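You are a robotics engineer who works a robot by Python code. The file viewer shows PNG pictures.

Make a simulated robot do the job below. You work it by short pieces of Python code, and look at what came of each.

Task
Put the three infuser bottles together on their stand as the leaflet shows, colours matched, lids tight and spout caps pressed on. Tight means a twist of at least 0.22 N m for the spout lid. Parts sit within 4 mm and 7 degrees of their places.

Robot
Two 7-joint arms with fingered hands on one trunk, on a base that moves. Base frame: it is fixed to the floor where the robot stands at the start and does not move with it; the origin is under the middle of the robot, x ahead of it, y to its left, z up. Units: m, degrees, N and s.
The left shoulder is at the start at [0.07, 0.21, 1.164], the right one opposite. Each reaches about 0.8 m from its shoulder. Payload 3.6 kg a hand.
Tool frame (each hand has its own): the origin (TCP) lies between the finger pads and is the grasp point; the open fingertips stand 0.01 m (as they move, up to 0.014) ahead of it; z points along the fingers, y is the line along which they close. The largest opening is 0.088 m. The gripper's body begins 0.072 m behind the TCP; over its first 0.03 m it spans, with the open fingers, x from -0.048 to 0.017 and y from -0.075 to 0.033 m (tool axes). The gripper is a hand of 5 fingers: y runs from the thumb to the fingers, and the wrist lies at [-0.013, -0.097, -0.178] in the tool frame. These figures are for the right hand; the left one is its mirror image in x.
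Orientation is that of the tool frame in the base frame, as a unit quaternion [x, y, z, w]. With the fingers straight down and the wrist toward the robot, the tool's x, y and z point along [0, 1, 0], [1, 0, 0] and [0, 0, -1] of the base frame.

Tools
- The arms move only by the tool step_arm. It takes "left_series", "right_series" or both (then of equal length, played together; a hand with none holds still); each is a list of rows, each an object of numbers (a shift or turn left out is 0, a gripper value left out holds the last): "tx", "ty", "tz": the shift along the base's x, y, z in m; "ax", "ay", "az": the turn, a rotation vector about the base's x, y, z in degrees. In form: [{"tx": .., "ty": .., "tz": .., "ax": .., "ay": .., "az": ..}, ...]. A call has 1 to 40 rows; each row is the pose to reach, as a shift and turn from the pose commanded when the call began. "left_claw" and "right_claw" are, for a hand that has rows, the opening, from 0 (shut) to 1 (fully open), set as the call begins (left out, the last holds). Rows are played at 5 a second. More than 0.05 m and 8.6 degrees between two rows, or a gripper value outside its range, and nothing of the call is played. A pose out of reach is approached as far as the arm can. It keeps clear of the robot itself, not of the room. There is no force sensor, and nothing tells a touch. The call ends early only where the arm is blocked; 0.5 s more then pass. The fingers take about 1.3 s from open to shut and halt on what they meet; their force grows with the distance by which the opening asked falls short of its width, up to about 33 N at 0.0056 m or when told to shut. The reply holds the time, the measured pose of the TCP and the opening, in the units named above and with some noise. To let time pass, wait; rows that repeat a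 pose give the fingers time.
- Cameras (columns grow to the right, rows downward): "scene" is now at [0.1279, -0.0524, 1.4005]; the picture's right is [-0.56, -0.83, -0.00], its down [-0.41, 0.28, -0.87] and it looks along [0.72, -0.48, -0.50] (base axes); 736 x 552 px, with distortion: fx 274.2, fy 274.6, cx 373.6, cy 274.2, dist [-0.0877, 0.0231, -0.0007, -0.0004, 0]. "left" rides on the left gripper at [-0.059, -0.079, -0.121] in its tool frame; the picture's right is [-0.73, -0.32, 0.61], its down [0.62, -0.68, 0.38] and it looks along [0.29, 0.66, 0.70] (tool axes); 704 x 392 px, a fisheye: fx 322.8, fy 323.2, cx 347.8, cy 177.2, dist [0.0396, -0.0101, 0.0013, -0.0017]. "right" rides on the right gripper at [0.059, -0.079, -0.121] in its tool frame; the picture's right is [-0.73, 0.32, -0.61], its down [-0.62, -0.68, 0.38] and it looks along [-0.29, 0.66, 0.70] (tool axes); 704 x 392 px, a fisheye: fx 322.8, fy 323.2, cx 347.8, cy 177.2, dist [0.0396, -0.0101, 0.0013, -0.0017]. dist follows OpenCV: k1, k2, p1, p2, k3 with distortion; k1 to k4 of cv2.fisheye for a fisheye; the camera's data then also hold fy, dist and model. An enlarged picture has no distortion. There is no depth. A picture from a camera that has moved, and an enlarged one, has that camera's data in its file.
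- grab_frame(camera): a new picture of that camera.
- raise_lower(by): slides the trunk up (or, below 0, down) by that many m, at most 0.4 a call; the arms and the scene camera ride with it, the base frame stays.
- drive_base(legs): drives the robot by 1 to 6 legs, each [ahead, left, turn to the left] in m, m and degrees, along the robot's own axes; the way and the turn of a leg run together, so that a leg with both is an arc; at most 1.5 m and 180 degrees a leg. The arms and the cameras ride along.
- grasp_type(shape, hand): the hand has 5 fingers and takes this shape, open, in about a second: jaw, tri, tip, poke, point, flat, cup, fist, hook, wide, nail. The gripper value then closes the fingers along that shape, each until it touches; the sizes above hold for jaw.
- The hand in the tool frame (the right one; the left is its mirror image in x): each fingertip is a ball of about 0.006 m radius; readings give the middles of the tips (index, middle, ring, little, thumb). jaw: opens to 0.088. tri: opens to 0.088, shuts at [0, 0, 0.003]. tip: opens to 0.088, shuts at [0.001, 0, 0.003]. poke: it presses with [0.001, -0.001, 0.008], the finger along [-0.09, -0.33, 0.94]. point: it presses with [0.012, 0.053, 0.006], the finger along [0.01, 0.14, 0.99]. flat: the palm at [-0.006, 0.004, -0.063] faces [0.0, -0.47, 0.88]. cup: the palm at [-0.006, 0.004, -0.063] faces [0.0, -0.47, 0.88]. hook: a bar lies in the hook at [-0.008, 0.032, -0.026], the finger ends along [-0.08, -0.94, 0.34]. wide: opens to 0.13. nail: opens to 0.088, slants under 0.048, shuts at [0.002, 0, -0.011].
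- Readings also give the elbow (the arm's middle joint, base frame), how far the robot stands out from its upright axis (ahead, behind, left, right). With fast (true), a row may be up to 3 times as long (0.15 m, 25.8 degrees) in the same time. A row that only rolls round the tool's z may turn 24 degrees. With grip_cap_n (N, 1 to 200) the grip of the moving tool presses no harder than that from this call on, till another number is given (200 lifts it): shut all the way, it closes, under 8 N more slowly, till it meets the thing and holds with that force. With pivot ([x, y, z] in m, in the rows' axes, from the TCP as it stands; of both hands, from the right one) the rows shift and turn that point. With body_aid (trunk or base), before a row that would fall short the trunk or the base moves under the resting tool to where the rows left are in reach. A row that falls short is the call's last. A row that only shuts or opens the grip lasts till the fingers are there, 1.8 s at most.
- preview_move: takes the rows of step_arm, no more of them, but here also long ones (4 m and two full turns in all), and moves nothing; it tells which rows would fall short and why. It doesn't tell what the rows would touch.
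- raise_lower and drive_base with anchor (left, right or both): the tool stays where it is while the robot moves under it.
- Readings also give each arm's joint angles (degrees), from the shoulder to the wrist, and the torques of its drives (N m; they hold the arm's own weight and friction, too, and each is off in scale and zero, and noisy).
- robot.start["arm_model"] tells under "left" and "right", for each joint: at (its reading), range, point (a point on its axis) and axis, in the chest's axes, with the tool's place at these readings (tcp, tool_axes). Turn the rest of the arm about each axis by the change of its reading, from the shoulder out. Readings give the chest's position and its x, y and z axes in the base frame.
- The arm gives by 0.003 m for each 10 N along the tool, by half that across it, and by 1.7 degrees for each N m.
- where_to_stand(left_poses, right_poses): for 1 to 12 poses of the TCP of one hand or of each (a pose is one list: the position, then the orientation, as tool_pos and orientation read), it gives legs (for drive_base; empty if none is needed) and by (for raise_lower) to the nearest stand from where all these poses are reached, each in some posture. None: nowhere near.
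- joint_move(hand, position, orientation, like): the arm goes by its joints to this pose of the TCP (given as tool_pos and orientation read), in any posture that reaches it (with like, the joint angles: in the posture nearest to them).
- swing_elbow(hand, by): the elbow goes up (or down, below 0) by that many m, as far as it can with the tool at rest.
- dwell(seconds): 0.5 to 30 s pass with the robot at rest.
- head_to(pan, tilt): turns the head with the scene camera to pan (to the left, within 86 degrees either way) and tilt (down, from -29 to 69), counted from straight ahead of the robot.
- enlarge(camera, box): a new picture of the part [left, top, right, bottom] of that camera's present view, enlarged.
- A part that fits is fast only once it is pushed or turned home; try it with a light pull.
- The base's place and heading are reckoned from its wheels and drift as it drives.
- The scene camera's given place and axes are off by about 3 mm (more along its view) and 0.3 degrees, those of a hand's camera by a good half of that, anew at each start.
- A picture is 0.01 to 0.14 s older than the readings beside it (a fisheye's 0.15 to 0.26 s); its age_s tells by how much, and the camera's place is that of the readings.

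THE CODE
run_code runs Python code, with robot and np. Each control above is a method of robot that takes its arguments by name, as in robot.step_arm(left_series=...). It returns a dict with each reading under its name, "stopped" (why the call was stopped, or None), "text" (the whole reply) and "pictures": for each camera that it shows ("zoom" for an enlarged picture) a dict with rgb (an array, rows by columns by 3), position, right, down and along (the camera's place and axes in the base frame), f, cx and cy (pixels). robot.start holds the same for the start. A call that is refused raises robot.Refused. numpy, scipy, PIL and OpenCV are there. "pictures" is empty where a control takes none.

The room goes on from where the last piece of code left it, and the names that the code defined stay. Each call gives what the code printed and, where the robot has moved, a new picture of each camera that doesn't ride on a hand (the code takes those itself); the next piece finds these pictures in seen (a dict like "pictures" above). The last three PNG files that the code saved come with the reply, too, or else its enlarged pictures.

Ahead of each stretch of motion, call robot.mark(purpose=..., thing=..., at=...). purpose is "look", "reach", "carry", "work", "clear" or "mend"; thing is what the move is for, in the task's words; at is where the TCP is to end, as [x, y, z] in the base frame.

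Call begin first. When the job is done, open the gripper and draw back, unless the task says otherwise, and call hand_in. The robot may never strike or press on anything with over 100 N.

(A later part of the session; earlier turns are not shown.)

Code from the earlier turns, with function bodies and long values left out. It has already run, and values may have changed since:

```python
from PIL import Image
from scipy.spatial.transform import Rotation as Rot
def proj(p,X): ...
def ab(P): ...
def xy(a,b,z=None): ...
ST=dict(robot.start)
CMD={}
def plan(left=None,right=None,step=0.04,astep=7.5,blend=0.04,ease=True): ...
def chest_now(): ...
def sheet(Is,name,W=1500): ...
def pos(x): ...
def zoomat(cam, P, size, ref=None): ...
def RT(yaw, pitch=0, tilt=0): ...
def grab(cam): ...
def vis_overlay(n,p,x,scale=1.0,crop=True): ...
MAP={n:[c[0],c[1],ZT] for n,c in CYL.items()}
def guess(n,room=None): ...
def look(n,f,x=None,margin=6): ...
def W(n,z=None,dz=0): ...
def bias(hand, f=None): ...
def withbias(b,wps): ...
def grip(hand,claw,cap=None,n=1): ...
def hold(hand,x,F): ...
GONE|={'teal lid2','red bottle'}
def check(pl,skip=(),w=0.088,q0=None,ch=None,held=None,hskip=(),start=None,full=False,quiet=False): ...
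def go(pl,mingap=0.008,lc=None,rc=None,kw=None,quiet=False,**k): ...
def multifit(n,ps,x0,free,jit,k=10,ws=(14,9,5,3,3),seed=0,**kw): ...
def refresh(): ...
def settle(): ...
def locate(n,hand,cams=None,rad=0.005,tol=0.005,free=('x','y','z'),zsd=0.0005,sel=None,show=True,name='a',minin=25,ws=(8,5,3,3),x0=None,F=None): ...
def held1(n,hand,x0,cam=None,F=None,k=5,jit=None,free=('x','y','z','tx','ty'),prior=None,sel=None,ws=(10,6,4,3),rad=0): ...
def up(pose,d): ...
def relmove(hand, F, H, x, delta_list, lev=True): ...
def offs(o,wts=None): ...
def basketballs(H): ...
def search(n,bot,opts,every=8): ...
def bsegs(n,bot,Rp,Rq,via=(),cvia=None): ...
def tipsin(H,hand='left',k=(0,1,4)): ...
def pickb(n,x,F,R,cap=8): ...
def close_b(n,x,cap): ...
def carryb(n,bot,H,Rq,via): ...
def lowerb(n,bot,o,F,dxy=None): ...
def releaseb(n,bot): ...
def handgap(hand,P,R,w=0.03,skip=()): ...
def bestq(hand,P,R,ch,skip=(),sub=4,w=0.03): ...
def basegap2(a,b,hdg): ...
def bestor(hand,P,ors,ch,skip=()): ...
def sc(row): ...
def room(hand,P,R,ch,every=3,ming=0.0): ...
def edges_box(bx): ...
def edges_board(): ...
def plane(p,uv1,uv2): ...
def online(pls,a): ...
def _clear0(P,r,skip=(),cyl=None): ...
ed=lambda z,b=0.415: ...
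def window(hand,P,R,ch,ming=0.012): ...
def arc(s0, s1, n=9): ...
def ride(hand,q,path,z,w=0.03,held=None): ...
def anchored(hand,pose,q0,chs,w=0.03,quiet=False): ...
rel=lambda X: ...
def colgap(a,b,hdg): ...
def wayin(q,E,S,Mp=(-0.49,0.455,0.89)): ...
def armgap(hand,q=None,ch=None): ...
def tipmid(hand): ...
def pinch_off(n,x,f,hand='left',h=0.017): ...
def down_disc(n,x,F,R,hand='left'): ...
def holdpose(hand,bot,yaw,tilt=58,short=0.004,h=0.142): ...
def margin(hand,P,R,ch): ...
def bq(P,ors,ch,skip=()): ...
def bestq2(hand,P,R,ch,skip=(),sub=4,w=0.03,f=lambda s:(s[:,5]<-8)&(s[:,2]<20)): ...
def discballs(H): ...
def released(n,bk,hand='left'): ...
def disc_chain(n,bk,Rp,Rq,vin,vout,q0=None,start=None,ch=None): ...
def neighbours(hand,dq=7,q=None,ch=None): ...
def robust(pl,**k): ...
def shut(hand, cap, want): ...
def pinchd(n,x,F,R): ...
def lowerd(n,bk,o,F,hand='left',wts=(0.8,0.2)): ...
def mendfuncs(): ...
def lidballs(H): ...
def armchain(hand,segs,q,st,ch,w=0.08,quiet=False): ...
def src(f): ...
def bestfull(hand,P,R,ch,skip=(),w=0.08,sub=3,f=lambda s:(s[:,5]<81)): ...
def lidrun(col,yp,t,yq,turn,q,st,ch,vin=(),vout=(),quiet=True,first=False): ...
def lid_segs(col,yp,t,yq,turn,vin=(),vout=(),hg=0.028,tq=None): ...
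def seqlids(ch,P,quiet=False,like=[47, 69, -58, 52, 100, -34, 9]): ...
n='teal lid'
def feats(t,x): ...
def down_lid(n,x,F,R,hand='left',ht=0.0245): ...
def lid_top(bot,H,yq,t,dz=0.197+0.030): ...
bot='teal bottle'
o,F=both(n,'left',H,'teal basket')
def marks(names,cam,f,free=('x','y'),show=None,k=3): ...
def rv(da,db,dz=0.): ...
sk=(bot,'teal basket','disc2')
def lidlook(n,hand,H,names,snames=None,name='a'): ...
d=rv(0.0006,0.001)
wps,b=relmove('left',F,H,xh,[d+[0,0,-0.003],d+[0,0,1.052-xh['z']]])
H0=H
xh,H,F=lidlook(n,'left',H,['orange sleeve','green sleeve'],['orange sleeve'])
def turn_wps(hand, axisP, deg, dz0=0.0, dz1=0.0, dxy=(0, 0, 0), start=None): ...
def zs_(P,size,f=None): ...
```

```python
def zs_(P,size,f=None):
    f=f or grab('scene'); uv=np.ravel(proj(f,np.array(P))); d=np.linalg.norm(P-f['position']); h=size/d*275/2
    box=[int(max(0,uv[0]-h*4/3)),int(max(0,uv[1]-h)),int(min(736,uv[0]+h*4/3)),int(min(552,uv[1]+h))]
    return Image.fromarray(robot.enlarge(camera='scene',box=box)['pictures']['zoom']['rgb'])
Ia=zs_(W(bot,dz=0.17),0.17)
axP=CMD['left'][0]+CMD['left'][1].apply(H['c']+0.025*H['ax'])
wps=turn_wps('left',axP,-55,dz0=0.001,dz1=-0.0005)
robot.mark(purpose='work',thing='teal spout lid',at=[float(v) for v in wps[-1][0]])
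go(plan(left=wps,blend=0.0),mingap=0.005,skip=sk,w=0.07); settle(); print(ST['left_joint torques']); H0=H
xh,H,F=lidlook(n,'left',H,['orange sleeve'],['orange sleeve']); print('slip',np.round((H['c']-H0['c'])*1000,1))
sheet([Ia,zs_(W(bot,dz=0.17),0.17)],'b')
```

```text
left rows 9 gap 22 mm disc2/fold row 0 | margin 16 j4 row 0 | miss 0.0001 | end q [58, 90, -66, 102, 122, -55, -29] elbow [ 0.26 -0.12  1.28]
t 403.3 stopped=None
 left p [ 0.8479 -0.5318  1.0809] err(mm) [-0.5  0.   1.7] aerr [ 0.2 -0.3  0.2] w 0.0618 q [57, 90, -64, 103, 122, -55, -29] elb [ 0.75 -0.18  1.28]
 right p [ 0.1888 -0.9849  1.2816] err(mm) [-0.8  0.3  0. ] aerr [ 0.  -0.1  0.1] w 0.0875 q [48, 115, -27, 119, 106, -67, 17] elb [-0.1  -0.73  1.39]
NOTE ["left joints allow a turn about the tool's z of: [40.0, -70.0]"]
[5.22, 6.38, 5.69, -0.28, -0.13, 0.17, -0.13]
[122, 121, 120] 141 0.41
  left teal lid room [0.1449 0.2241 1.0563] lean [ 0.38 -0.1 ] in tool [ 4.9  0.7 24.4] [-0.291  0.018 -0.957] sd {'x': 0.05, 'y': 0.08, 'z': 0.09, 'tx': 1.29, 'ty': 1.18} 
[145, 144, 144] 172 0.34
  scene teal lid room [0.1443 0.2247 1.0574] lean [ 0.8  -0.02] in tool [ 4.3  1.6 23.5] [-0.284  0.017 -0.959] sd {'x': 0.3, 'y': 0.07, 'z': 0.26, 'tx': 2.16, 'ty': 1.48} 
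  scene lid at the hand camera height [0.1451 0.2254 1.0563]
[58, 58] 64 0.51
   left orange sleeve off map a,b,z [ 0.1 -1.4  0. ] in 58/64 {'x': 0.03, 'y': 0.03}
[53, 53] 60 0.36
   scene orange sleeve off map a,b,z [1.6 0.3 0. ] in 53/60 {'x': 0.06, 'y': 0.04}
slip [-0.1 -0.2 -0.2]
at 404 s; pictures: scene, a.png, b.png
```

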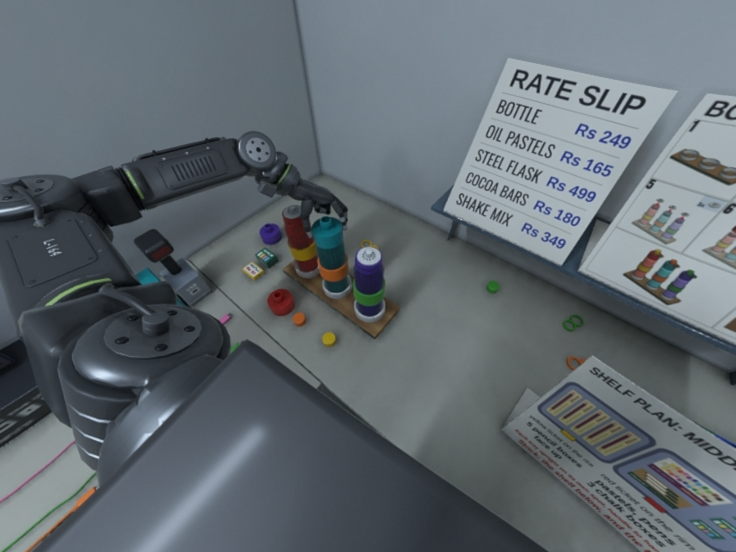

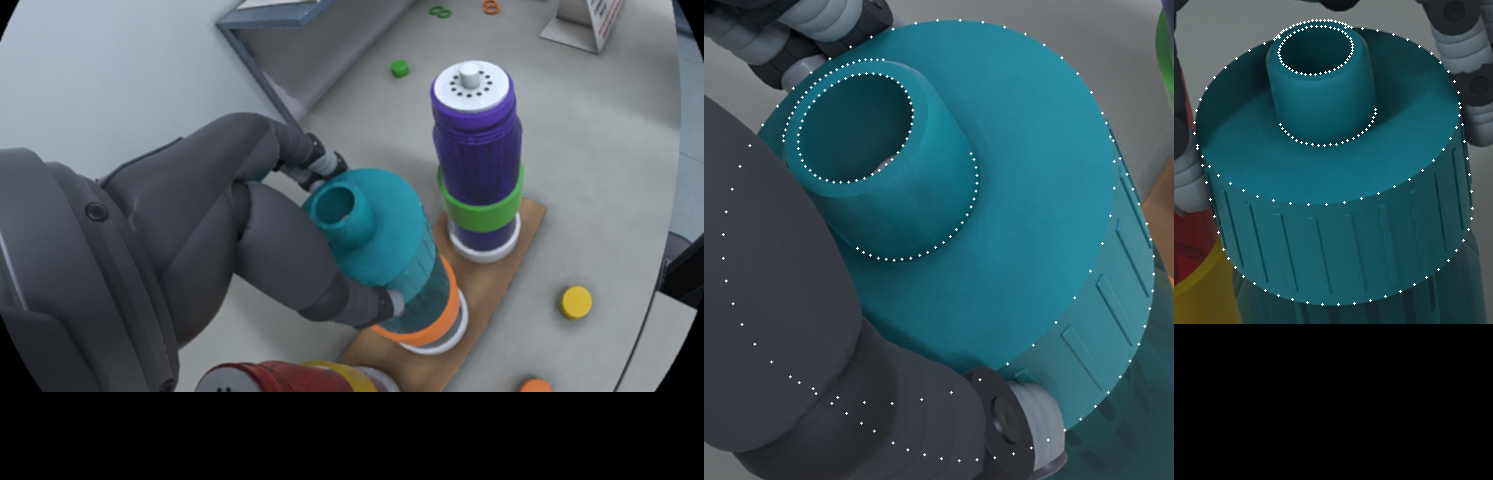

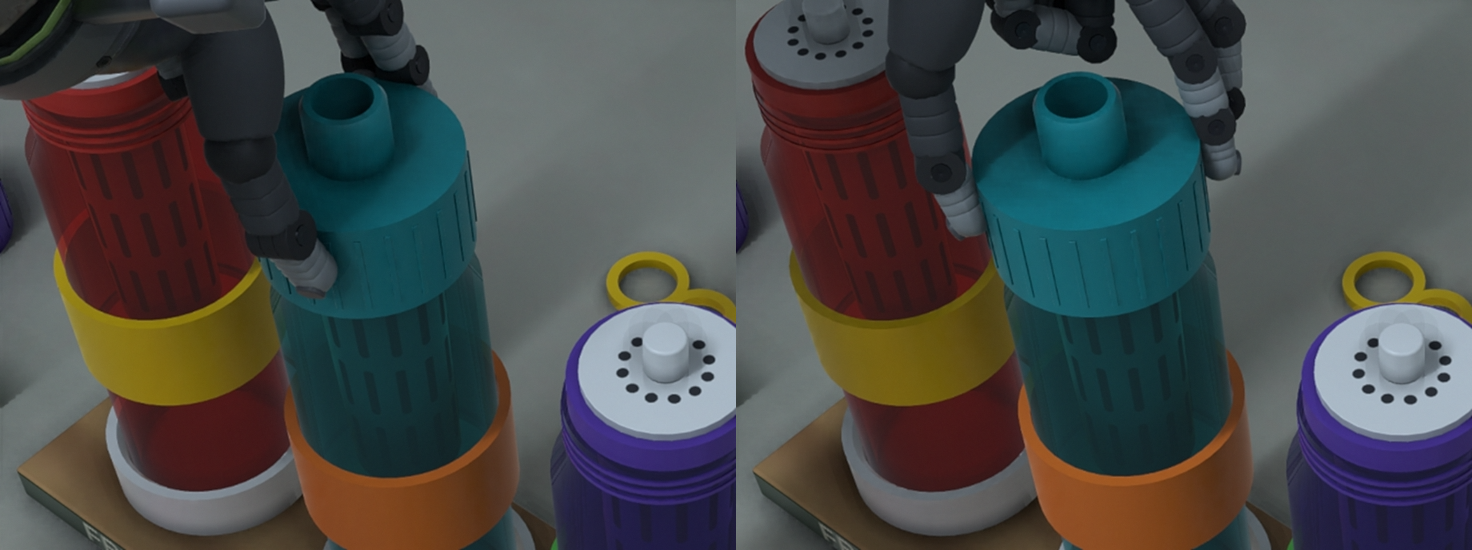

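```python
GONE.discard('teal lid'); MAP['teal lid']=[*MAP['teal bottle'][:2],1.056]; refresh()
def seq2(P,quiet=False,ch=None):
    ch=ch or chest_now(); sv={k:list(v) for k,v in MAP.items()}
    try:
        q=np.array(ST['left_joint angles']); st=CMD['left']; y0,t0=-30,18
        q,st,w1=armchain('left',[('up',[up(st,0.055)],('teal lid',),None)],q,st,ch,quiet=quiet)
        t,yp,yq,turn=P['purple']
        vin=[(xy(0.26,0.20,1.14),RT(y0+0.4*(yp-y0),0,t0*0.6+t*0.4)),(xy(0.42,0.22,1.07),RT(y0+0.85*(yp-y0),0,t))]
        vout=[(xy(0.44,0.22,1.06),RT(yp-0.25*(yp-yq),0,t)),(xy(0.32,0.16,1.15),RT(yp-0.6*(yp-yq),0,t)),(xy(0.12,0.16,1.15),RT(yq,0,t))]
        q,st,w2=lidrun('purple',yp,t,yq,turn,q,st,ch,vin=vin,vout=vout,quiet=quiet); MAP['purple lid']=[*MAP['purple bottle'][:2],1.056]; refresh(); y0=yq-turn; t0=t
        t,yp,yq,turn=P['red']
        vin=[(xy(0.12,0.12,1.14),RT(y0+0.3*(yp-y0),0,t0*0.7+t*0.3)),(xy(0.21,0.09,1.04),RT(y0+0.8*(yp-y0),0,t))]
        vout=[(xy(0.238,0.10,1.10),RT(yp-0.3*(yp-yq),0,t)),(xy(0.245,0.15,1.14),RT(yp-0.6*(yp-yq),0,t))]
        q,st,w3=lidrun('red',yp,t,yq,turn,q,st,ch,vin=vin,vout=vout,quiet=quiet)
    finally:
        MAP.clear(); MAP.update(sv); refresh()
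    return w1,w2,w3,q,st
o=seq2(dict(purple=(12,58,-12,45),red=(10,0,30,60)))
```

```text
up       left rows 2 gap 16 mm teal lid spout/fold row 0 | margin 18 j6 row 1 | miss 0.0000 | end q [62, 90, -60, 103, 121, -63, -24] elbow [ 0.26 -0.12  1.29]
           arm 136 disc1 knob
  reach    left rows 17 gap 7 mm purple lid spout/fold row 16 | margin 19 j6 row 0 | miss 0.0001 | end q [42, 66, -67, 40, 86, -24, 33] elbow [ 0.23 -0.04  1.18]
           arm 70 scanner
  carry    left rows 18 gap 12 mm purple lid spout/fold row 0 | margin 12 j4 row 15 | miss 0.0001 | end q [52, 85, -49, 132, 80, -57, 35] elbow [ 0.26 -0.1   1.27] | held gap 18 disc3 knob row 16
           arm 72 scanner
  down     left rows 2 gap 22 mm disc3 knob/fold row 1 | margin 12 j4 row 0 | miss 0.0000 | end q [47, 85, -53, 131, 73, -50, 36] elbow [ 0.26 -0.1   1.27]
           arm 121 teal lid spout
  turn     left rows 8 gap 22 mm disc3 knob/fold row 0 | margin 13 j4 row 0 | miss 0.0000 | end q [51, 74, -51, 112, 109, -67, -29] elbow [ 0.25 -0.06  1.23]
           arm 98 teal lid spout
  up       left rows 2 gap 38 mm disc3 knob/fold row 0 | margin 6 j6 row 1 | miss 0.0000 | end q [57, 74, -48, 112, 112, -75, -24] elbow [ 0.25 -0.05  1.25]
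           arm 115 teal lid spout
  reach    left rows 13 gap 6 mm red lid spout/fold row 12 | margin 8 j6 row 0 | miss 0.0001 | end q [76, 101, -128, 104, 145, -6, -60] elbow [ 0.26 -0.19  1.28]
           arm 59 devices
  carry    left rows 11 gap 11 mm red lid spout/fold row 0 | margin 7 j2 row 10 | miss 0.0001 | end q [-12, 140, -33, 113, 146, -2, 10] elbow [ 0.17 -0.07  1.5 ] | held gap 16 disc1 knob row 9
           arm 65 devices
  down     left rows 2 gap 22 mm disc1 knob/fold row 1 | margin 7 j2 row 0 | miss 0.0000 | end q [-19, 138, -32, 113, 145, 5, 10] elbow [ 0.18 -0.05  1.48]
           arm 150 disc1 knob
  turn     left rows 10 gap 21 mm disc1 knob/fold row 9 | margin 11 j2 row 0 | miss 0.0001 | end q [9, 88, -13, 84, 121, -65, -46] elbow [ 0.26 -0.12  1.27]
           arm 150 disc1 knob
  up       left rows 2 gap 37 mm disc1 knob/fold row 0 | margin 6 j6 row 1 | miss 0.0000 | end q [16, 88, -9, 84, 118, -75, -40] elbow [ 0.26 -0.12  1.28]
           arm 166 disc1 knob
at 404 s; pictures: none, as the robot has not moved
```

```python
robot.mark(purpose='clear',thing='teal spout lid',at=[float(v) for v in up(CMD['left'],0.055)[0]])
grip('left',1.0)
T=np.array(ST['left_fingertips']); assert T[0,1]-T[4,1]>0.092
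n='purple lid'; t,yp,y0,t0=12,58,-30,18; Rp=RT(yp,0,t); G=(W(n,dz=0.028),Rp)
wp=[up(CMD['left'],0.058),(xy(0.26,0.20,1.145),RT(y0+0.4*(yp-y0),0,t0*0.6+t*0.4)),(xy(0.42,0.22,1.07),RT(y0+0.85*(yp-y0),0,t)),up(G,0.05)]
pl=plan(left=wp,blend=0.025); robust(pl,w=0.088,skip=())
check(pl,full=True)
```

```text
t 405.4 width 0.0863 tips [[-0.0071, 0.0504, 0.002], [0.0091, 0.0495, 0.0025], [0.0212, -0.0061, -0.0469], [0.0305, -0.0065, -0.0522], [0.0003, -0.0498, 0.0009]] torq [7.25, 7.24, 7.42, 0.34, 0.4, 0.32, -0.05] None
   left gap 9 margin 19 miss 0.000 end [45, 74, -68, 52, 79, -29, 42]
   left gap 9 margin 19 miss 0.000 end [36, 73, -53, 52, 74, -32, 41]
   left gap 9 margin 18 miss 0.000 end [53, 75, -81, 52, 83, -26, 43]
left rows 17 gap 9 mm teal lid/finger row 0 | margin 19 j6 row 1 | miss 0.0001 | end q [45, 74, -68, 52, 79, -29, 42] elbow [ 0.25 -0.06  1.22]
    [59, 90, -63, 103, 121, -58, -27] 11 teal lid/finger
    [62, 91, -60, 103, 121, -62, -23] 33 teal lid spout/finger
    [61, 95, -60, 103, 120, -60, -19] 31 teal lid spout/finger
    [61, 98, -61, 103, 119, -57, -15] 42 teal lid spout/finger
    [60, 101, -61, 103, 118, -54, -10] 58 teal lid/finger
    [59, 104, -62, 103, 115, -51, -5] 49 disc1 knob/finger
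    [58, 105, -62, 102, 113, -49, 0] 48 disc1 knob/finger
    [56, 105, -63, 99, 109, -45, 5] 51 disc1/finger
    [54, 103, -63, 95, 104, -43, 11] 58 red basket/thumb
    [53, 102, -63, 92, 99, -41, 18] 62 red basket/thumb
    [51, 99, -63, 87, 94, -40, 25] 75 red basket/thumb
    [50, 96, -63, 82, 88, -40, 33] 91 red bottle/thumb
    [48, 92, -65, 76, 83, -37, 38] 98 red bottle/thumb
    [47, 87, -66, 70, 81, -34, 41] 76 disc1/cam
    [45, 82, -67, 63, 79, -31, 43] 55 purple lid spout/finger
    [45, 77, -68, 56, 79, -29, 43] 38 purple lid spout/finger
    [45, 74, -68, 52, 79, -29, 42] 35 purple lid spout/finger
at 405 s; pictures: scene
```

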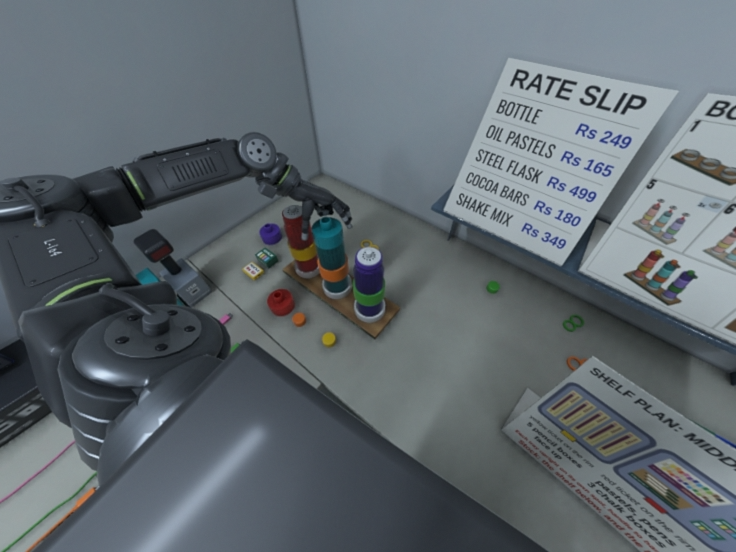

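```python
robot.mark(purpose='reach',thing='purple spout lid',at=[float(v) for v in G[0]])
go(pl,mingap=0.006); settle()
def lidstate(n,f=None,show=None,fixxy=None):
    f=f or grab('scene'); g={**guess(n),'tx':0,'ty':0}; p_=look(n,f,g,margin=10)
    xs=multifit(n,[p_],g,('x','y','z','tx','ty'),dict(x=0.001,y=0.001,z=0.002,tx=0.01,ty=0.01),k=4,ws=(10,6,4,3),prior={'z':0.01,'tx':0.1,'ty':0.1})
    al=ab(pos(xs))-ab(f['position']); al/=np.linalg.norm(al[:2]); bt=np.array(MAP[n.split()[0]+' bottle'][:2]); P=ab(pos(xs)); s=(bt-P[:2])@al[:2]
    print(n,'free fit',P,'lean',np.round(np.degrees([xs['tx'],xs['ty']]),2),'| on the bottle axis: z %.4f, across %.1f mm'%(P[2]+s*al[2],1000*((P[0]-bt[0])*al[1]-(P[1]-bt[1])*al[0])))
    I=vis_overlay(n,p_,xs)
    if show: I.save(show+'.png')
    return xs,I
xs,I=lidstate('teal lid',show='b')
x,F,ps=locate(n,'left',rad=0.005)
```

```text
left rows 17 gap 9 mm teal lid/finger row 0 | margin 19 j6 row 1 | miss 0.0001 | end q [45, 74, -68, 52, 79, -29, 42] elbow [ 0.25 -0.06  1.22]
t 409.5 stopped=None
 left p [ 1.1239 -0.3723  0.9261] err(mm) [-1.1 -0.6 -1.7] aerr [ 0.2 -0.1  0.1] w 0.0863 q [46, 75, -71, 52, 80, -27, 44] elb [ 0.78 -0.24  1.23]
 right p [ 0.1885 -0.9854  1.2815] err(mm) [-1.1 -0.2 -0.1] aerr [ 0.  -0.   0.1] w 0.0875 q [49, 116, -28, 120, 106, -66, 17] elb [-0.1  -0.73  1.39]
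NOTE ["left joints allow a turn about the tool's z of: [0.0, -60.0]"]
[129, 129, 129, 58] 174 0.33
teal lid free fit [0.143  0.2233 1.0582] lean [ 0.24 -0.08] | on the bottle axis: z 1.0559, across 1.1 mm
purple lid at [0.4669 0.245  0.8508] off map (mm) [-0.   0.1  1. ] in tool axes [15.5  0.8 75. ] in 111/144 med 0.64
at 410 s; pictures: scene, b.png, a.png
```

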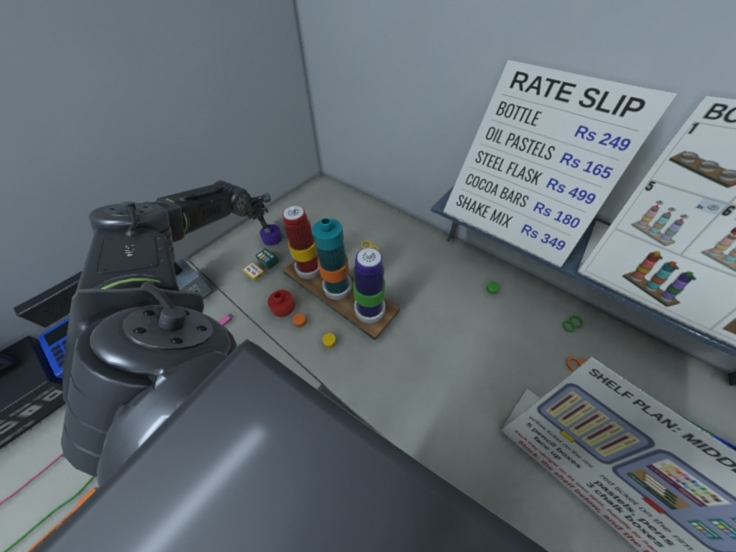

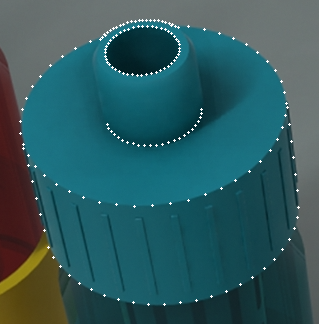

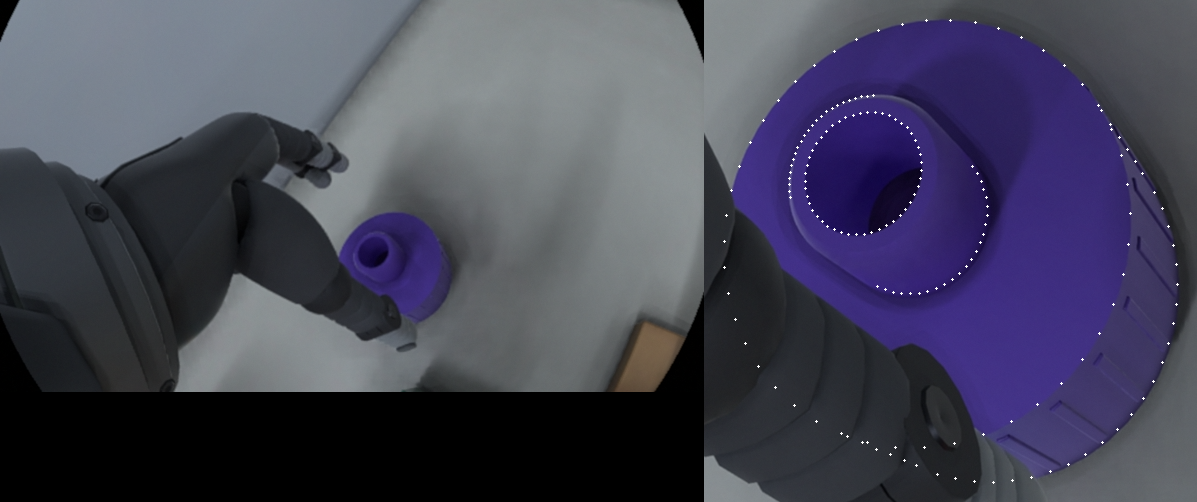

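```python
def down_lid(n,x,F,R,hand='left',ht=0.025):
    b=bias(hand,F[hand]); P=pos(x)+[0,0,ht]-R.apply([0,0.0015,0.003])
    go(plan(**{hand:withbias(b,[(P+[0,0,0.022],R),(P,R)])},blend=0.01),mingap=0.004,skip=(n,),w=0.088); settle()
    x2,F2,ps=locate(n,hand,x0={k:x[k] for k in 'xyz'},rad=0,tol=0.005); H=hold(hand,x2,F2); h,r=tipsin(H,hand); assert r.min()>0.043 and 0.019<h.mean()<0.028; return x2,F2,H
x,F,H=down_lid(n,x,F,Rp)
shut('left',8,0.081); settle()
x2,H,F,I=held1(n,'left',H,k=4); tipsin(H); sheet([Image.fromarray(F['left']['rgb']),I],'a')
```

```text
left rows 2 gap 8 mm purple lid spout/fold row 1 | margin 38 j4 row 1 | miss 0.0000 | end q [43, 67, -70, 40, 88, -23, 33] elbow [ 0.24 -0.04  1.19]
t 411.8 stopped=None
 left p [ 1.1233 -0.3722  0.8781] err(mm) [-1.3 -1.  -1.1] aerr [ 0.1 -0.1 -0.1] w 0.0863 q [42, 67, -69, 42, 87, -23, 34] elb [ 0.77 -0.26  1.19]
 right p [ 0.1886 -0.9856  1.2814] err(mm) [-1.  -0.4 -0.2] aerr [ 0.  -0.   0.1] w 0.0875 q [49, 116, -28, 120, 106, -66, 17] elb [-0.1  -0.73  1.39]
NOTE ["left joints allow a turn about the tool's z of: [0.0, -50.0]"]
purple lid at [0.4662 0.2464 0.8507] off map (mm) [ 0.2 -1.6 -0.1] in tool axes [ 5.4  2.4 27.1] in 96/124 med 0.53 
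tips: height [27.1 23.2 26.8] radius [48.6 48.  52.1]
t 414.1 width 0.0577 tips [[-0.008, 0.0336, 0.0026], [0.0069, 0.0337, 0.0029], [0.0214, -0.0062, -0.0507], [0.0304, -0.0068, -0.0548], [0.0005, -0.0371, 0.0017]] torq [9.44, 11.2, 4.21, -1.67, 0.03, 0.59, 0.01] None
tip distance 70.7
[108, 50, 44, 41] 120 0.44
  left purple lid room [0.4637 0.2439 0.8508] lean [0.37 0.37] in tool [ 6.  -1.  26.8] [-0.206  0.005 -0.979] sd {'x': 0.08, 'y': 0.05, 'z': 0.11, 'tx': 1.26, 'ty': 1.46} 
tips: height [26.7 23.4 25.5] radius [35.6 35.1 36.2]
at 415 s; pictures: scene, a.png
```

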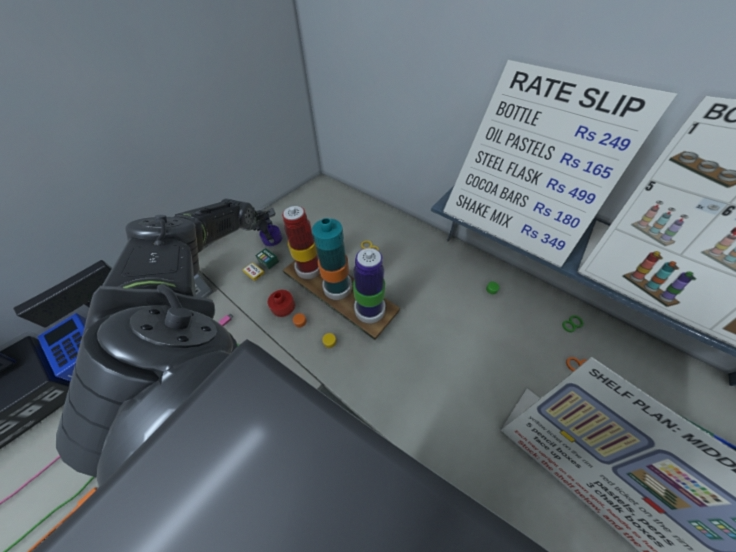

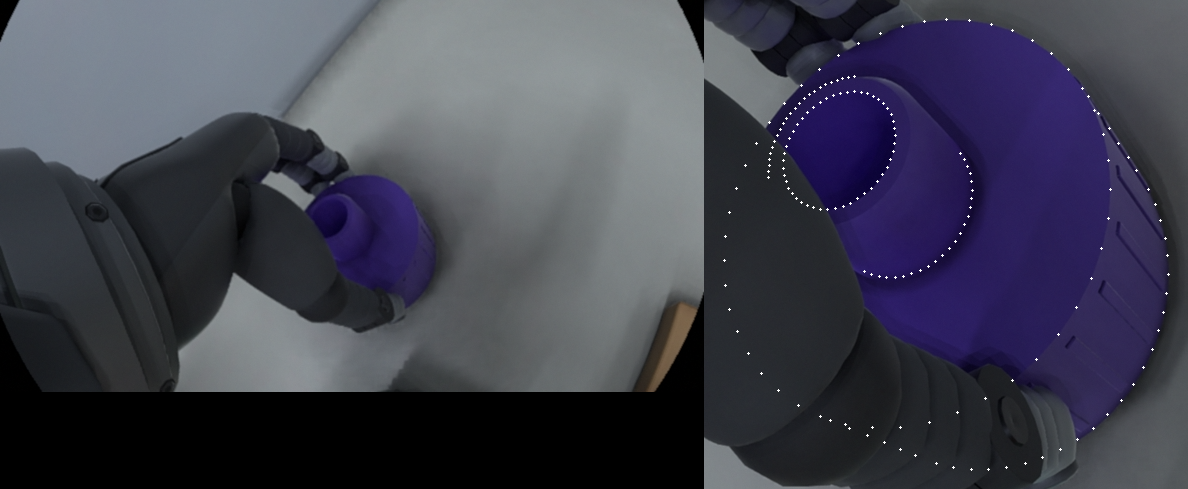

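```python
bot='purple bottle'; yq=-12; top=lid_top(bot,H,yq,t)
wp=[up(CMD['left'],0.06),(xy(0.44,0.22,1.06),RT(yp-0.25*(yp-yq),0,t)),(xy(0.32,0.15,1.145),RT(yp-0.6*(yp-yq),0,t)),(xy(0.12,0.145,1.145),RT(yq,0,t)),up(top,0.012),top]
GONE.add(n); refresh(); hb={'left':lidballs(H)}
pl=plan(left=wp,blend=0.03); robust(pl,w=0.07,held=hb,hskip=('table',))
robot.mark(purpose='carry',thing='purple spout lid',at=[float(v) for v in top[0]-[0,0,0.039]])
go(pl,mingap=0.005,w=0.07,held=hb,hskip=('table',)); settle()
xh,H,F=lidlook(n,'left',H,['green sleeve','ringP'],['green sleeve','disc1'])
```

```text
left gap 19 margin 10 miss 0.000 end [53, 85, -50, 132, 79, -56, 35]
   left gap 19 margin 10 miss 0.000 end [65, 86, -63, 132, 80, -55, 36]
   left gap 19 margin 10 miss 0.000 end [39, 84, -36, 132, 79, -58, 35]
left rows 19 gap 23 mm chalk/thumb row 0 | margin 10 j4 row 15 | miss 0.0001 | end q [53, 85, -50, 132, 79, -56, 35] elbow [ 0.26 -0.1   1.28] | held gap 19 disc3 row 18
t 419.6 stopped=None
 left p [ 0.7511 -0.5958  1.1223] err(mm) [ 1.7  1.4 -0.4] aerr [ 0.2  0.2 -0. ] w 0.0574 q [54, 87, -52, 132, 81, -55, 34] elb [ 0.76 -0.19  1.28]
 right p [ 0.188  -0.986   1.2811] err(mm) [-1.6 -0.8 -0.5] aerr [ 0.  -0.1  0.1] w 0.0875 q [49, 116, -27, 119, 106, -66, 17] elb [-0.1  -0.73  1.39]
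NOTE ["left joints allow a turn about the tool's z of: [80.0, -30.0]"]
[96, 95, 94] 117 0.43
  left purple lid room [0.0315 0.2255 1.0952] lean [1.54 0.22] in tool [ 5.3 -1.2 26.9] [-0.182  0.009 -0.983] sd {'x': 0.05, 'y': 0.09, 'z': 0.11, 'tx': 1.29, 'ty': 1.42} 
[106, 105, 104] 141 0.38
  scene purple lid room [0.0314 0.2243 1.0963] lean [1.98 0.32] in tool [ 4.7 -2.4 25.9] [-0.175  0.01  -0.985] sd {'x': 0.25, 'y': 0.12, 'z': 0.29, 'tx': 2.24, 'ty': 1.81} 
  scene lid at the hand camera height [0.0321 0.2251 1.0952]
[35, 35] 38 0.19
   left green sleeve off map a,b,z [-1.5  0.1  0. ] in 35/38 {'x': 0.03, 'y': 0.03}
[69, 69] 81 0.27
   left ringP off map a,b,z [-1.1  0.3  0. ] in 69/81 {'x': 0.03, 'y': 0.02}
[54, 54] 55 0.41
   scene green sleeve off map a,b,z [-0.1  0.1  0. ] in 54/55 {'x': 0.05, 'y': 0.04}
[76, 76] 78 0.17
   scene disc1 off map a,b,z [1.4 0.2 0. ] in 76/78 {'x': 0.05, 'y': 0.04}
at 420 s; pictures: scene, a.png
```

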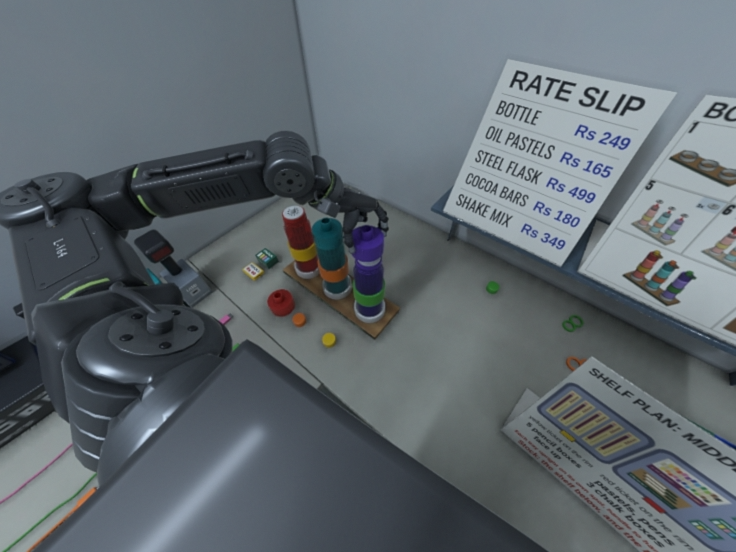

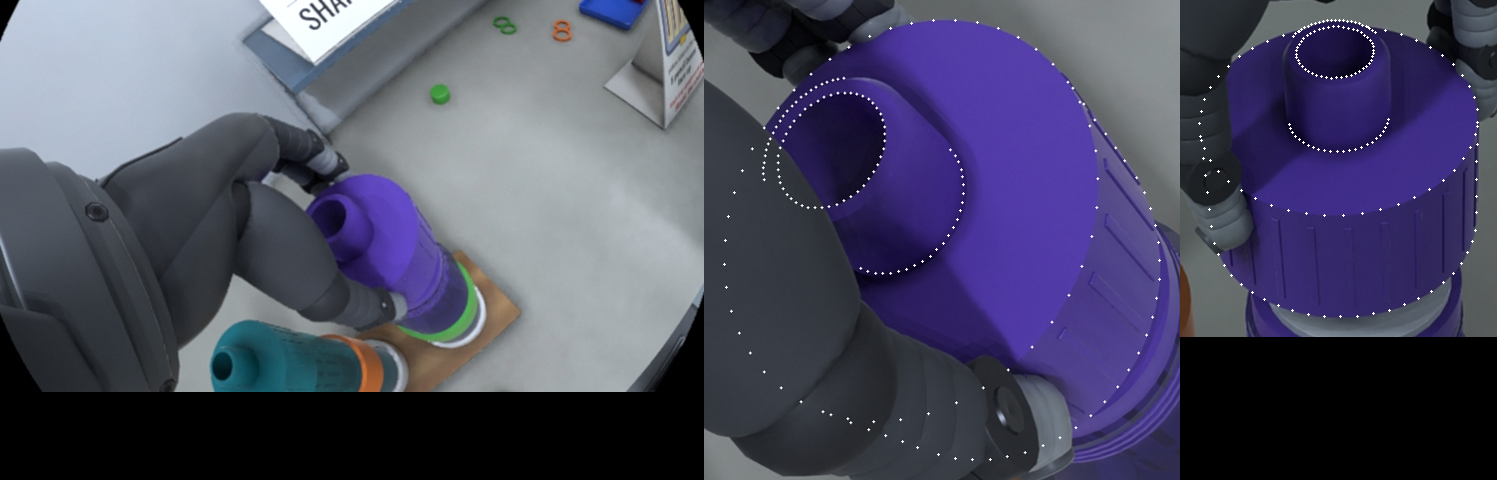

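```python
d=rv(-0.0029,0.0001); sk=(bot,'purple basket','disc3')
wps,b=relmove('left',F,H,xh,[d+[0,0,-0.004],d+[0,0,1.078-xh['z']]])
go(plan(left=wps,blend=0.003,step=0.015),mingap=0.005,skip=sk,w=0.07); settle()
xh,H,F=lidlook(n,'left',H,['green sleeve','ringP'],['green sleeve'])
```

```text
left rows 2 gap 42 mm disc3 knob/fold row 1 | margin 11 j4 row 0 | miss 0.0000 | end q [53, 85, -54, 133, 74, -55, 38] elbow [ 0.26 -0.1   1.27]
t 421.1 stopped=None
 left p [ 0.749  -0.5975  1.1065] err(mm) [2.7 1.5 1. ] aerr [-0.1  0.1 -0.1] w 0.0576 q [52, 86, -54, 133, 75, -53, 36] elb [ 0.76 -0.19  1.28]
 right p [ 0.1881 -0.986   1.2812] err(mm) [-1.5 -0.8 -0.4] aerr [ 0.  -0.1  0.1] w 0.0875 q [49, 116, -27, 119, 106, -66, 17] elb [-0.1  -0.73  1.39]
NOTE ["left joints allow a turn about the tool's z of: [80.0, -30.0]"]
[90, 90, 86] 114 0.46
  left purple lid room [0.0283 0.226  1.0783] lean [-0.4   0.13] in tool [ 6.1 -1.  26.9] [-0.188  0.007 -0.982] sd {'x': 0.05, 'y': 0.09, 'z': 0.12, 'tx': 1.47, 'ty': 1.51} 
[106, 105, 104] 140 0.47
  scene purple lid room [0.0281 0.2244 1.0802] lean [-0.14  0.41] in tool [ 5.3 -2.5 25. ] [-0.182  0.004 -0.983] sd {'x': 0.28, 'y': 0.13, 'z': 0.31, 'tx': 1.9, 'ty': 1.85} 
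  scene lid at the hand camera height [0.0292 0.2258 1.0783]
[36, 36] 36 0.11
   left green sleeve off map a,b,z [-1.5 -0.   0. ] in 36/36 {'x': 0.03, 'y': 0.03}
[68, 68] 79 0.28
   left ringP off map a,b,z [-1.   0.1  0. ] in 68/79 {'x': 0.03, 'y': 0.02}
[55, 55] 55 0.4
   scene green sleeve off map a,b,z [-0.1  0.1  0. ] in 55/55 {'x': 0.05, 'y': 0.04}
at 422 s; pictures: scene, a.png
```

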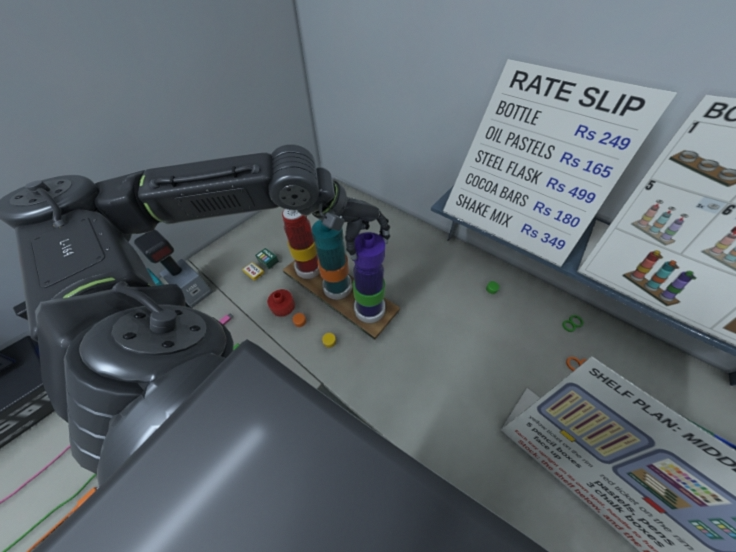

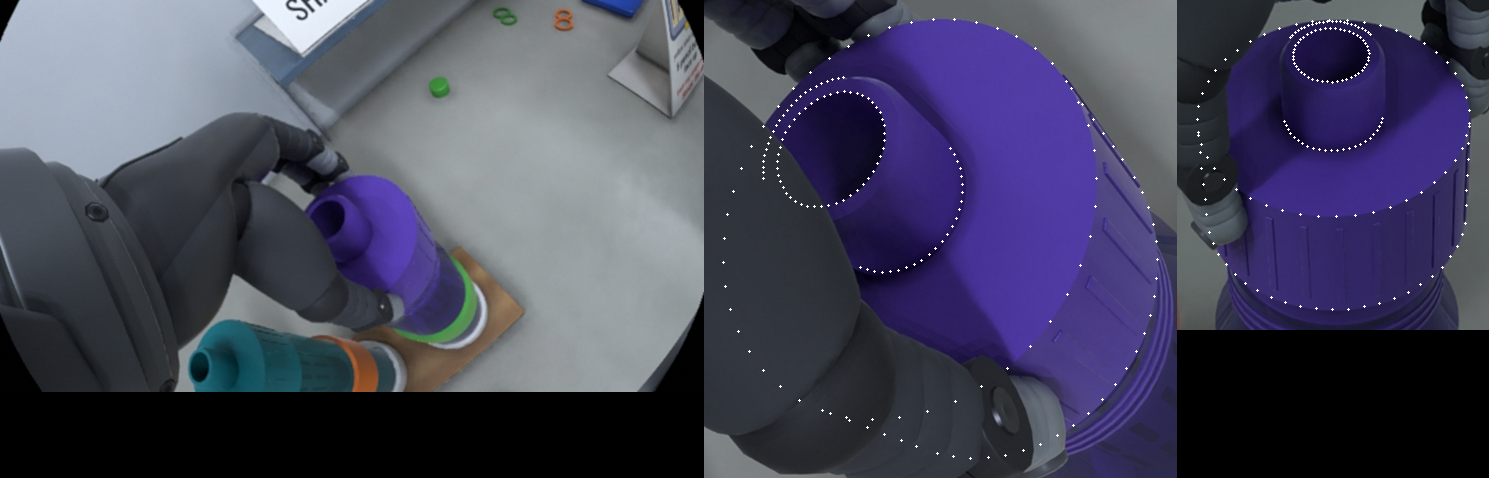

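```python
d=rv(0.0002,-0.0005)
wps,b=relmove('left',F,H,xh,[d+[0,0,-0.003],d+[0,0,1.0535-xh['z']]]); H0=H
go(plan(left=wps,blend=0.002,step=0.008),mingap=0.005,skip=sk,w=0.07); settle(); print(ST['left_joint torques'])
xh,H,F=lidlook(n,'left',H,['green sleeve','ringP'],['green sleeve']); print('slip',np.round((H['c']-H0['c'])*1000,1))
```

```text
left rows 5 gap 20 mm disc3 knob/fold row 4 | margin 11 j4 row 0 | miss 0.0001 | end q [50, 85, -56, 133, 70, -51, 38] elbow [ 0.26 -0.1   1.27]
t 423.0 stopped=None
 left p [ 0.7465 -0.5974  1.0831] err(mm) [0.1 1.1 2.3] aerr [ 0.   0.1 -0. ] w 0.0576 q [50, 86, -56, 132, 72, -50, 37] elb [ 0.77 -0.2   1.27]
 right p [ 0.1877 -0.9856  1.281 ] err(mm) [-1.9 -0.4 -0.6] aerr [ 0.  -0.1  0.1] w 0.0875 q [49, 115, -27, 119, 106, -66, 17] elb [-0.1  -0.73  1.39]
NOTE ["left joints allow a turn about the tool's z of: [90.0, -40.0]"]
[4.63, 5.78, 4.24, 0.79, 0.06, -0.08, -0.03]
[92, 92, 92] 111 0.42
  left purple lid room [0.0276 0.2238 1.0567] lean [ 0.05 -0.16] in tool [ 5.6 -1.3 25.9] [-0.189  0.011 -0.982] sd {'x': 0.05, 'y': 0.09, 'z': 0.11, 'tx': 1.36, 'ty': 1.52} 
[112, 112, 111] 136 0.43
  scene purple lid room [0.0276 0.2241 1.0578] lean [ 0.34 -0.04] in tool [ 5.5 -1.  24.9] [-0.184  0.011 -0.983] sd {'x': 0.27, 'y': 0.13, 'z': 0.32, 'tx': 1.99, 'ty': 1.97} 
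  scene lid at the hand camera height [0.0281 0.2247 1.0567]
[31, 31] 34 0.34
   left green sleeve off map a,b,z [-1.7 -1.1  0. ] in 31/34 {'x': 0.04, 'y': 0.03}
[65, 19] 70 0.29
   left ringP off map a,b,z [-0.9 -1.1  0. ] in 65/70 {'x': 0.03, 'y': 0.02}
[54, 54] 55 0.41
   scene green sleeve off map a,b,z [-0.4  0.2  0. ] in 54/55 {'x': 0.05, 'y': 0.04}
slip [-0.5 -0.3 -0.9]
at 424 s; pictures: scene, a.png
```

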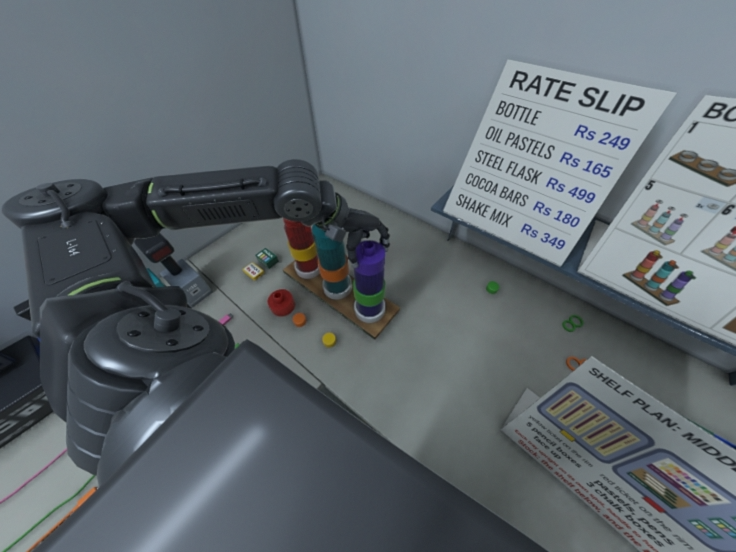

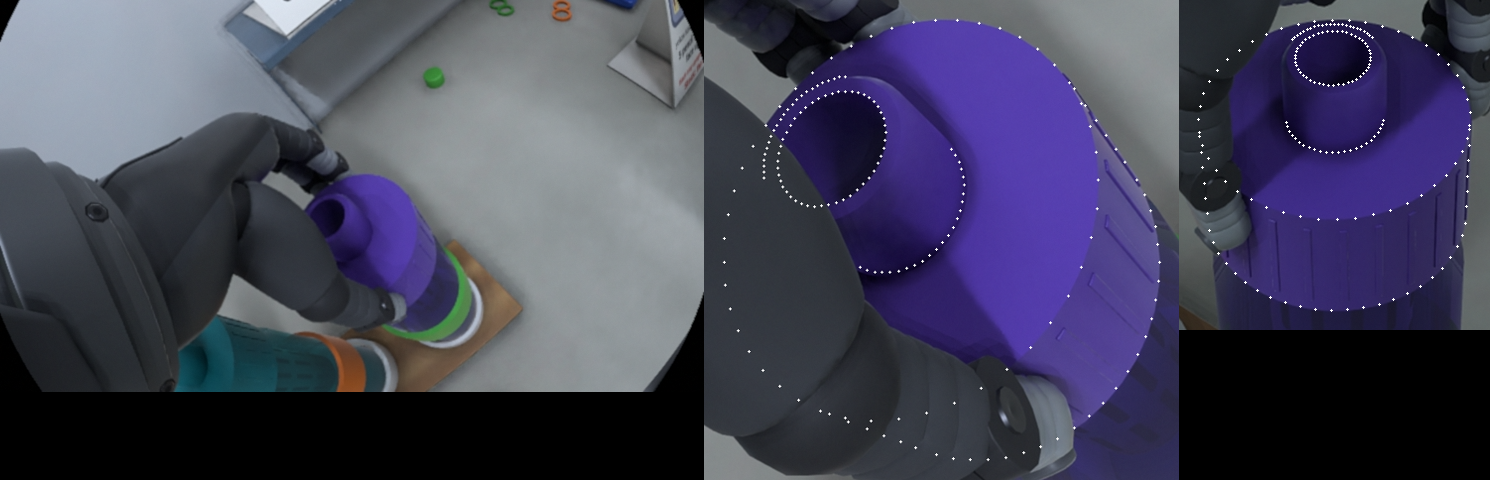

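```python
axP=CMD['left'][0]+CMD['left'][1].apply(H['c']+0.025*H['ax'])
wps=turn_wps('left',axP,-42,dz0=0.0005,dz1=-0.0005,dxy=rv(0.0006,0.0005))
robot.mark(purpose='work',thing='purple spout lid',at=[float(v) for v in wps[-1][0]])
go(plan(left=wps,blend=0.0),mingap=0.005,skip=sk,w=0.07); settle(); print(ST['left_joint torques']); H0=H
xh,H,F=lidlook(n,'left',H,['green sleeve'],['green sleeve']); print('slip',np.round((H['c']-H0['c'])*1000,1))
GONE.discard(n); MAP[n]=[*MAP[bot][:2],1.056]; refresh()
def seq3(t,yp,yq,turn,quiet=False,y0=-54,t0=12):
    ch=chest_now(); q=np.array(ST['left_joint angles']); st=CMD['left']
    vin=[up(st,0.055),(xy(0.11,0.14,1.14),RT(y0+0.35*(yp-y0),0,t0*0.6+t*0.4)),(xy(0.215,0.095,1.04),RT(y0+0.85*(yp-y0),0,t))]
    vout=[(xy(0.238,0.10,1.09),RT(yp-0.3*(yp-yq),0,t)),(xy(0.245,0.14,1.135),RT(yp-0.6*(yp-yq),0,t))]
    return lidrun('red',yp,t,yq,turn,q,st,ch,vin=vin,vout=vout,quiet=quiet)
for a_ in ((0,5,30,60),(0,15,30,60),(0,-20,20,55),(5,15,30,60),(10,25,35,60)):
    q,st,w_=seq3(*a_,quiet=True); print(a_,{k:round(float(v),3) for k,v in w_.items()},np.round(q))
```

```text
left rows 7 gap 20 mm disc3 knob/fold row 0 | margin 12 j4 row 0 | miss 0.0001 | end q [52, 76, -54, 115, 107, -63, -26] elbow [ 0.25 -0.06  1.24]
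t 425.5 stopped=None
 left p [ 0.7464 -0.597   1.0826] err(mm) [0.  1.2 1.8] aerr [0.1 0.2 0.2] w 0.0574 q [51, 77, -53, 115, 107, -63, -26] elb [ 0.78 -0.23  1.24]
 right p [ 0.1879 -0.9858  1.281 ] err(mm) [-1.7 -0.6 -0.6] aerr [ 0.  -0.1  0.1] w 0.0875 q [49, 115, -27, 119, 106, -66, 17] elb [-0.1  -0.73  1.39]
NOTE ["left joints allow a turn about the tool's z of: [40.0, -70.0]"]
[7.52, 5.28, 5.23, 0.36, 0.07, 0.25, -0.07]
[95, 95, 94] 120 0.4
  left purple lid room [0.0273 0.2249 1.0553] lean [ 0.19 -0.31] in tool [ 5.5 -1.3 26.3] [-0.181  0.007 -0.983] sd {'x': 0.06, 'y': 0.09, 'z': 0.1, 'tx': 1.35, 'ty': 1.38} 
[145, 143, 142] 172 0.4
  scene purple lid room [0.0283 0.2251 1.0568] lean [ 0.39 -0.2 ] in tool [ 5.9 -1.9 24.6] [-0.179  0.004 -0.984] sd {'x': 0.26, 'y': 0.1, 'z': 0.28, 'tx': 1.77, 'ty': 1.55} 
  scene lid at the hand camera height [0.0291 0.2261 1.0553]
[35, 35] 36 0.2
   left green sleeve off map a,b,z [-2.1 -0.5  0. ] in 35/36 {'x': 0.03, 'y': 0.03}
[52, 52] 54 0.47
   scene green sleeve off map a,b,z [-0.2  0.7  0. ] in 52/54 {'x': 0.06, 'y': 0.05}
slip [-0.1  0.1  0.3]
(0, 5, 30, 60) {'gap': 0.003, 'margin': 10.533, 'miss': 0.0, 'arm': 96.0} [ 52.  95. -50.  94. 116. -63. -41.]
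(0, 15, 30, 60) {'gap': 0.003, 'margin': 11.027, 'miss': 0.0, 'arm': 110.0} [ 60.  94. -57.  94. 115. -63. -40.]
(0, -20, 20, 55) {'gap': 0.003, 'margin': 0.561, 'miss': 0.0, 'arm': 62.0} [ 21.  97. -22.  91. 124. -62. -49.]
(5, 15, 30, 60) {'gap': 0.004, 'margin': 8.081, 'miss': 0.0, 'arm': 97.0} [ 53.  92. -49.  89. 118. -68. -41.]
(10, 25, 35, 60) {'gap': 0.004, 'margin': 3.518, 'miss': 0.0, 'arm': 98.0} [ 58.  92. -55.  87. 120. -68. -36.]
at 426 s; pictures: scene, a.png
```

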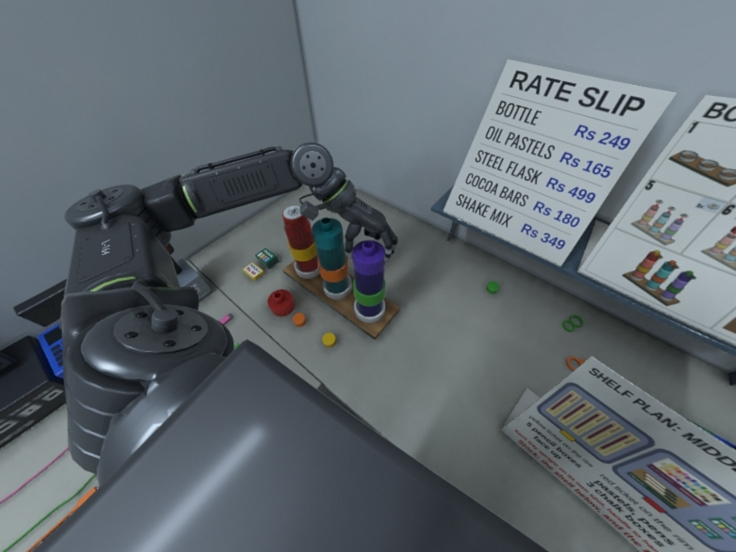

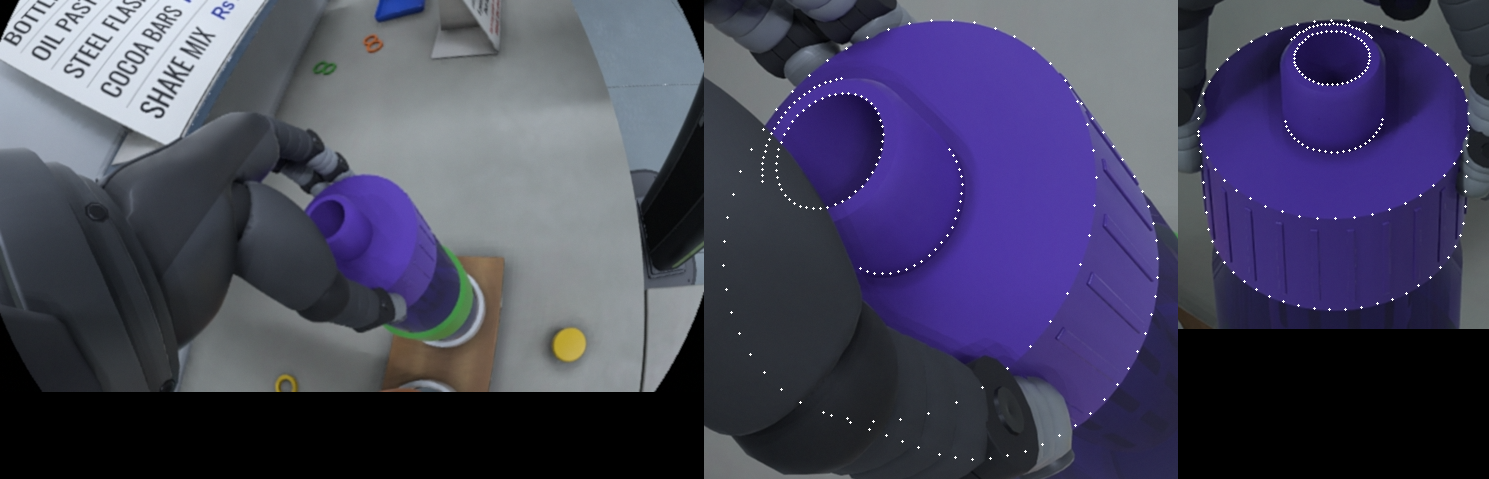

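```python
robot.mark(purpose='clear',thing='purple spout lid',at=[float(v) for v in up(CMD['left'],0.055)[0]])
grip('left',1.0)
T=np.array(ST['left_fingertips']); assert T[0,1]-T[4,1]>0.092
n='red lid'; t,yp,y0,t0=4,12,-54,12; Rp=RT(yp,0,t); G=(W(n,dz=0.028),Rp)
wp=[up(CMD['left'],0.055),(xy(0.11,0.14,1.14),RT(y0+0.35*(yp-y0),0,t0*0.6+t*0.4)),(xy(0.215,0.095,1.04),RT(y0+0.85*(yp-y0),0,t)),up(G,0.05)]
pl=plan(left=wp,blend=0.025); robust(pl,w=0.088,skip=())
robot.mark(purpose='reach',thing='red spout lid',at=[float(v) for v in G[0]])
go(pl,mingap=0.006); settle()
xs,I=lidstate('purple lid',show='b')
x,F,ps=locate(n,'left',rad=0.005)
```

```text
t 427.7 width 0.0878 tips [[-0.0075, 0.0505, 0.0023], [0.0066, 0.0501, 0.0026], [0.0204, -0.0057, -0.0471], [0.0303, -0.0069, -0.0525], [0.0007, -0.0509, 0.0003]] torq [9.05, 6.35, 6.81, 0.8, 0.38, 0.38, -0.03] None
   left gap 8 margin 13 miss 0.000 end [71, 109, -116, 119, 33, -17, 57]
   left gap 8 margin 11 miss 0.000 end [-20, 115, -50, 119, 130, 25, -18]
   left gap 8 margin 13 miss 0.000 end [76, 110, -119, 119, 37, -18, 52]
left rows 13 gap 8 mm purple lid/thumb row 0 | margin 13 j4 row 6 | miss 0.0001 | end q [71, 109, -116, 119, 33, -17, 57] elbow [ 0.25 -0.22  1.3 ]
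t 430.8 stopped=None
 left p [ 0.8428 -0.376   0.9293] err(mm) [-1.2 -1.4  1.4] aerr [ 0.1  0.2 -0.3] w 0.0878 q [70, 110, -115, 119, 35, -16, 56] elb [ 0.68 -0.1   1.3 ]
 right p [ 0.1883 -0.9851  1.2819] err(mm) [-1.3  0.1  0.3] aerr [ 0.  -0.1  0.1] w 0.0875 q [49, 115, -27, 119, 106, -66, 17] elb [-0.1  -0.73  1.39]
NOTE ["left joints allow a turn about the tool's z of: [10.0, -70.0]"]
[137, 137, 136, 67] 165 0.52
purple lid free fit [0.028  0.2243 1.0574] lean [ 0.37 -0.12] | on the bottle axis: z 1.0556, across -0.8 mm
red lid at [0.2298 0.0924 0.8506] off map (mm) [-0.9 -0.6  0.7] in tool axes [ 6.8  0.4 78.5] in 120/156 med 0.51
at 431 s; pictures: scene, b.png, a.png
```

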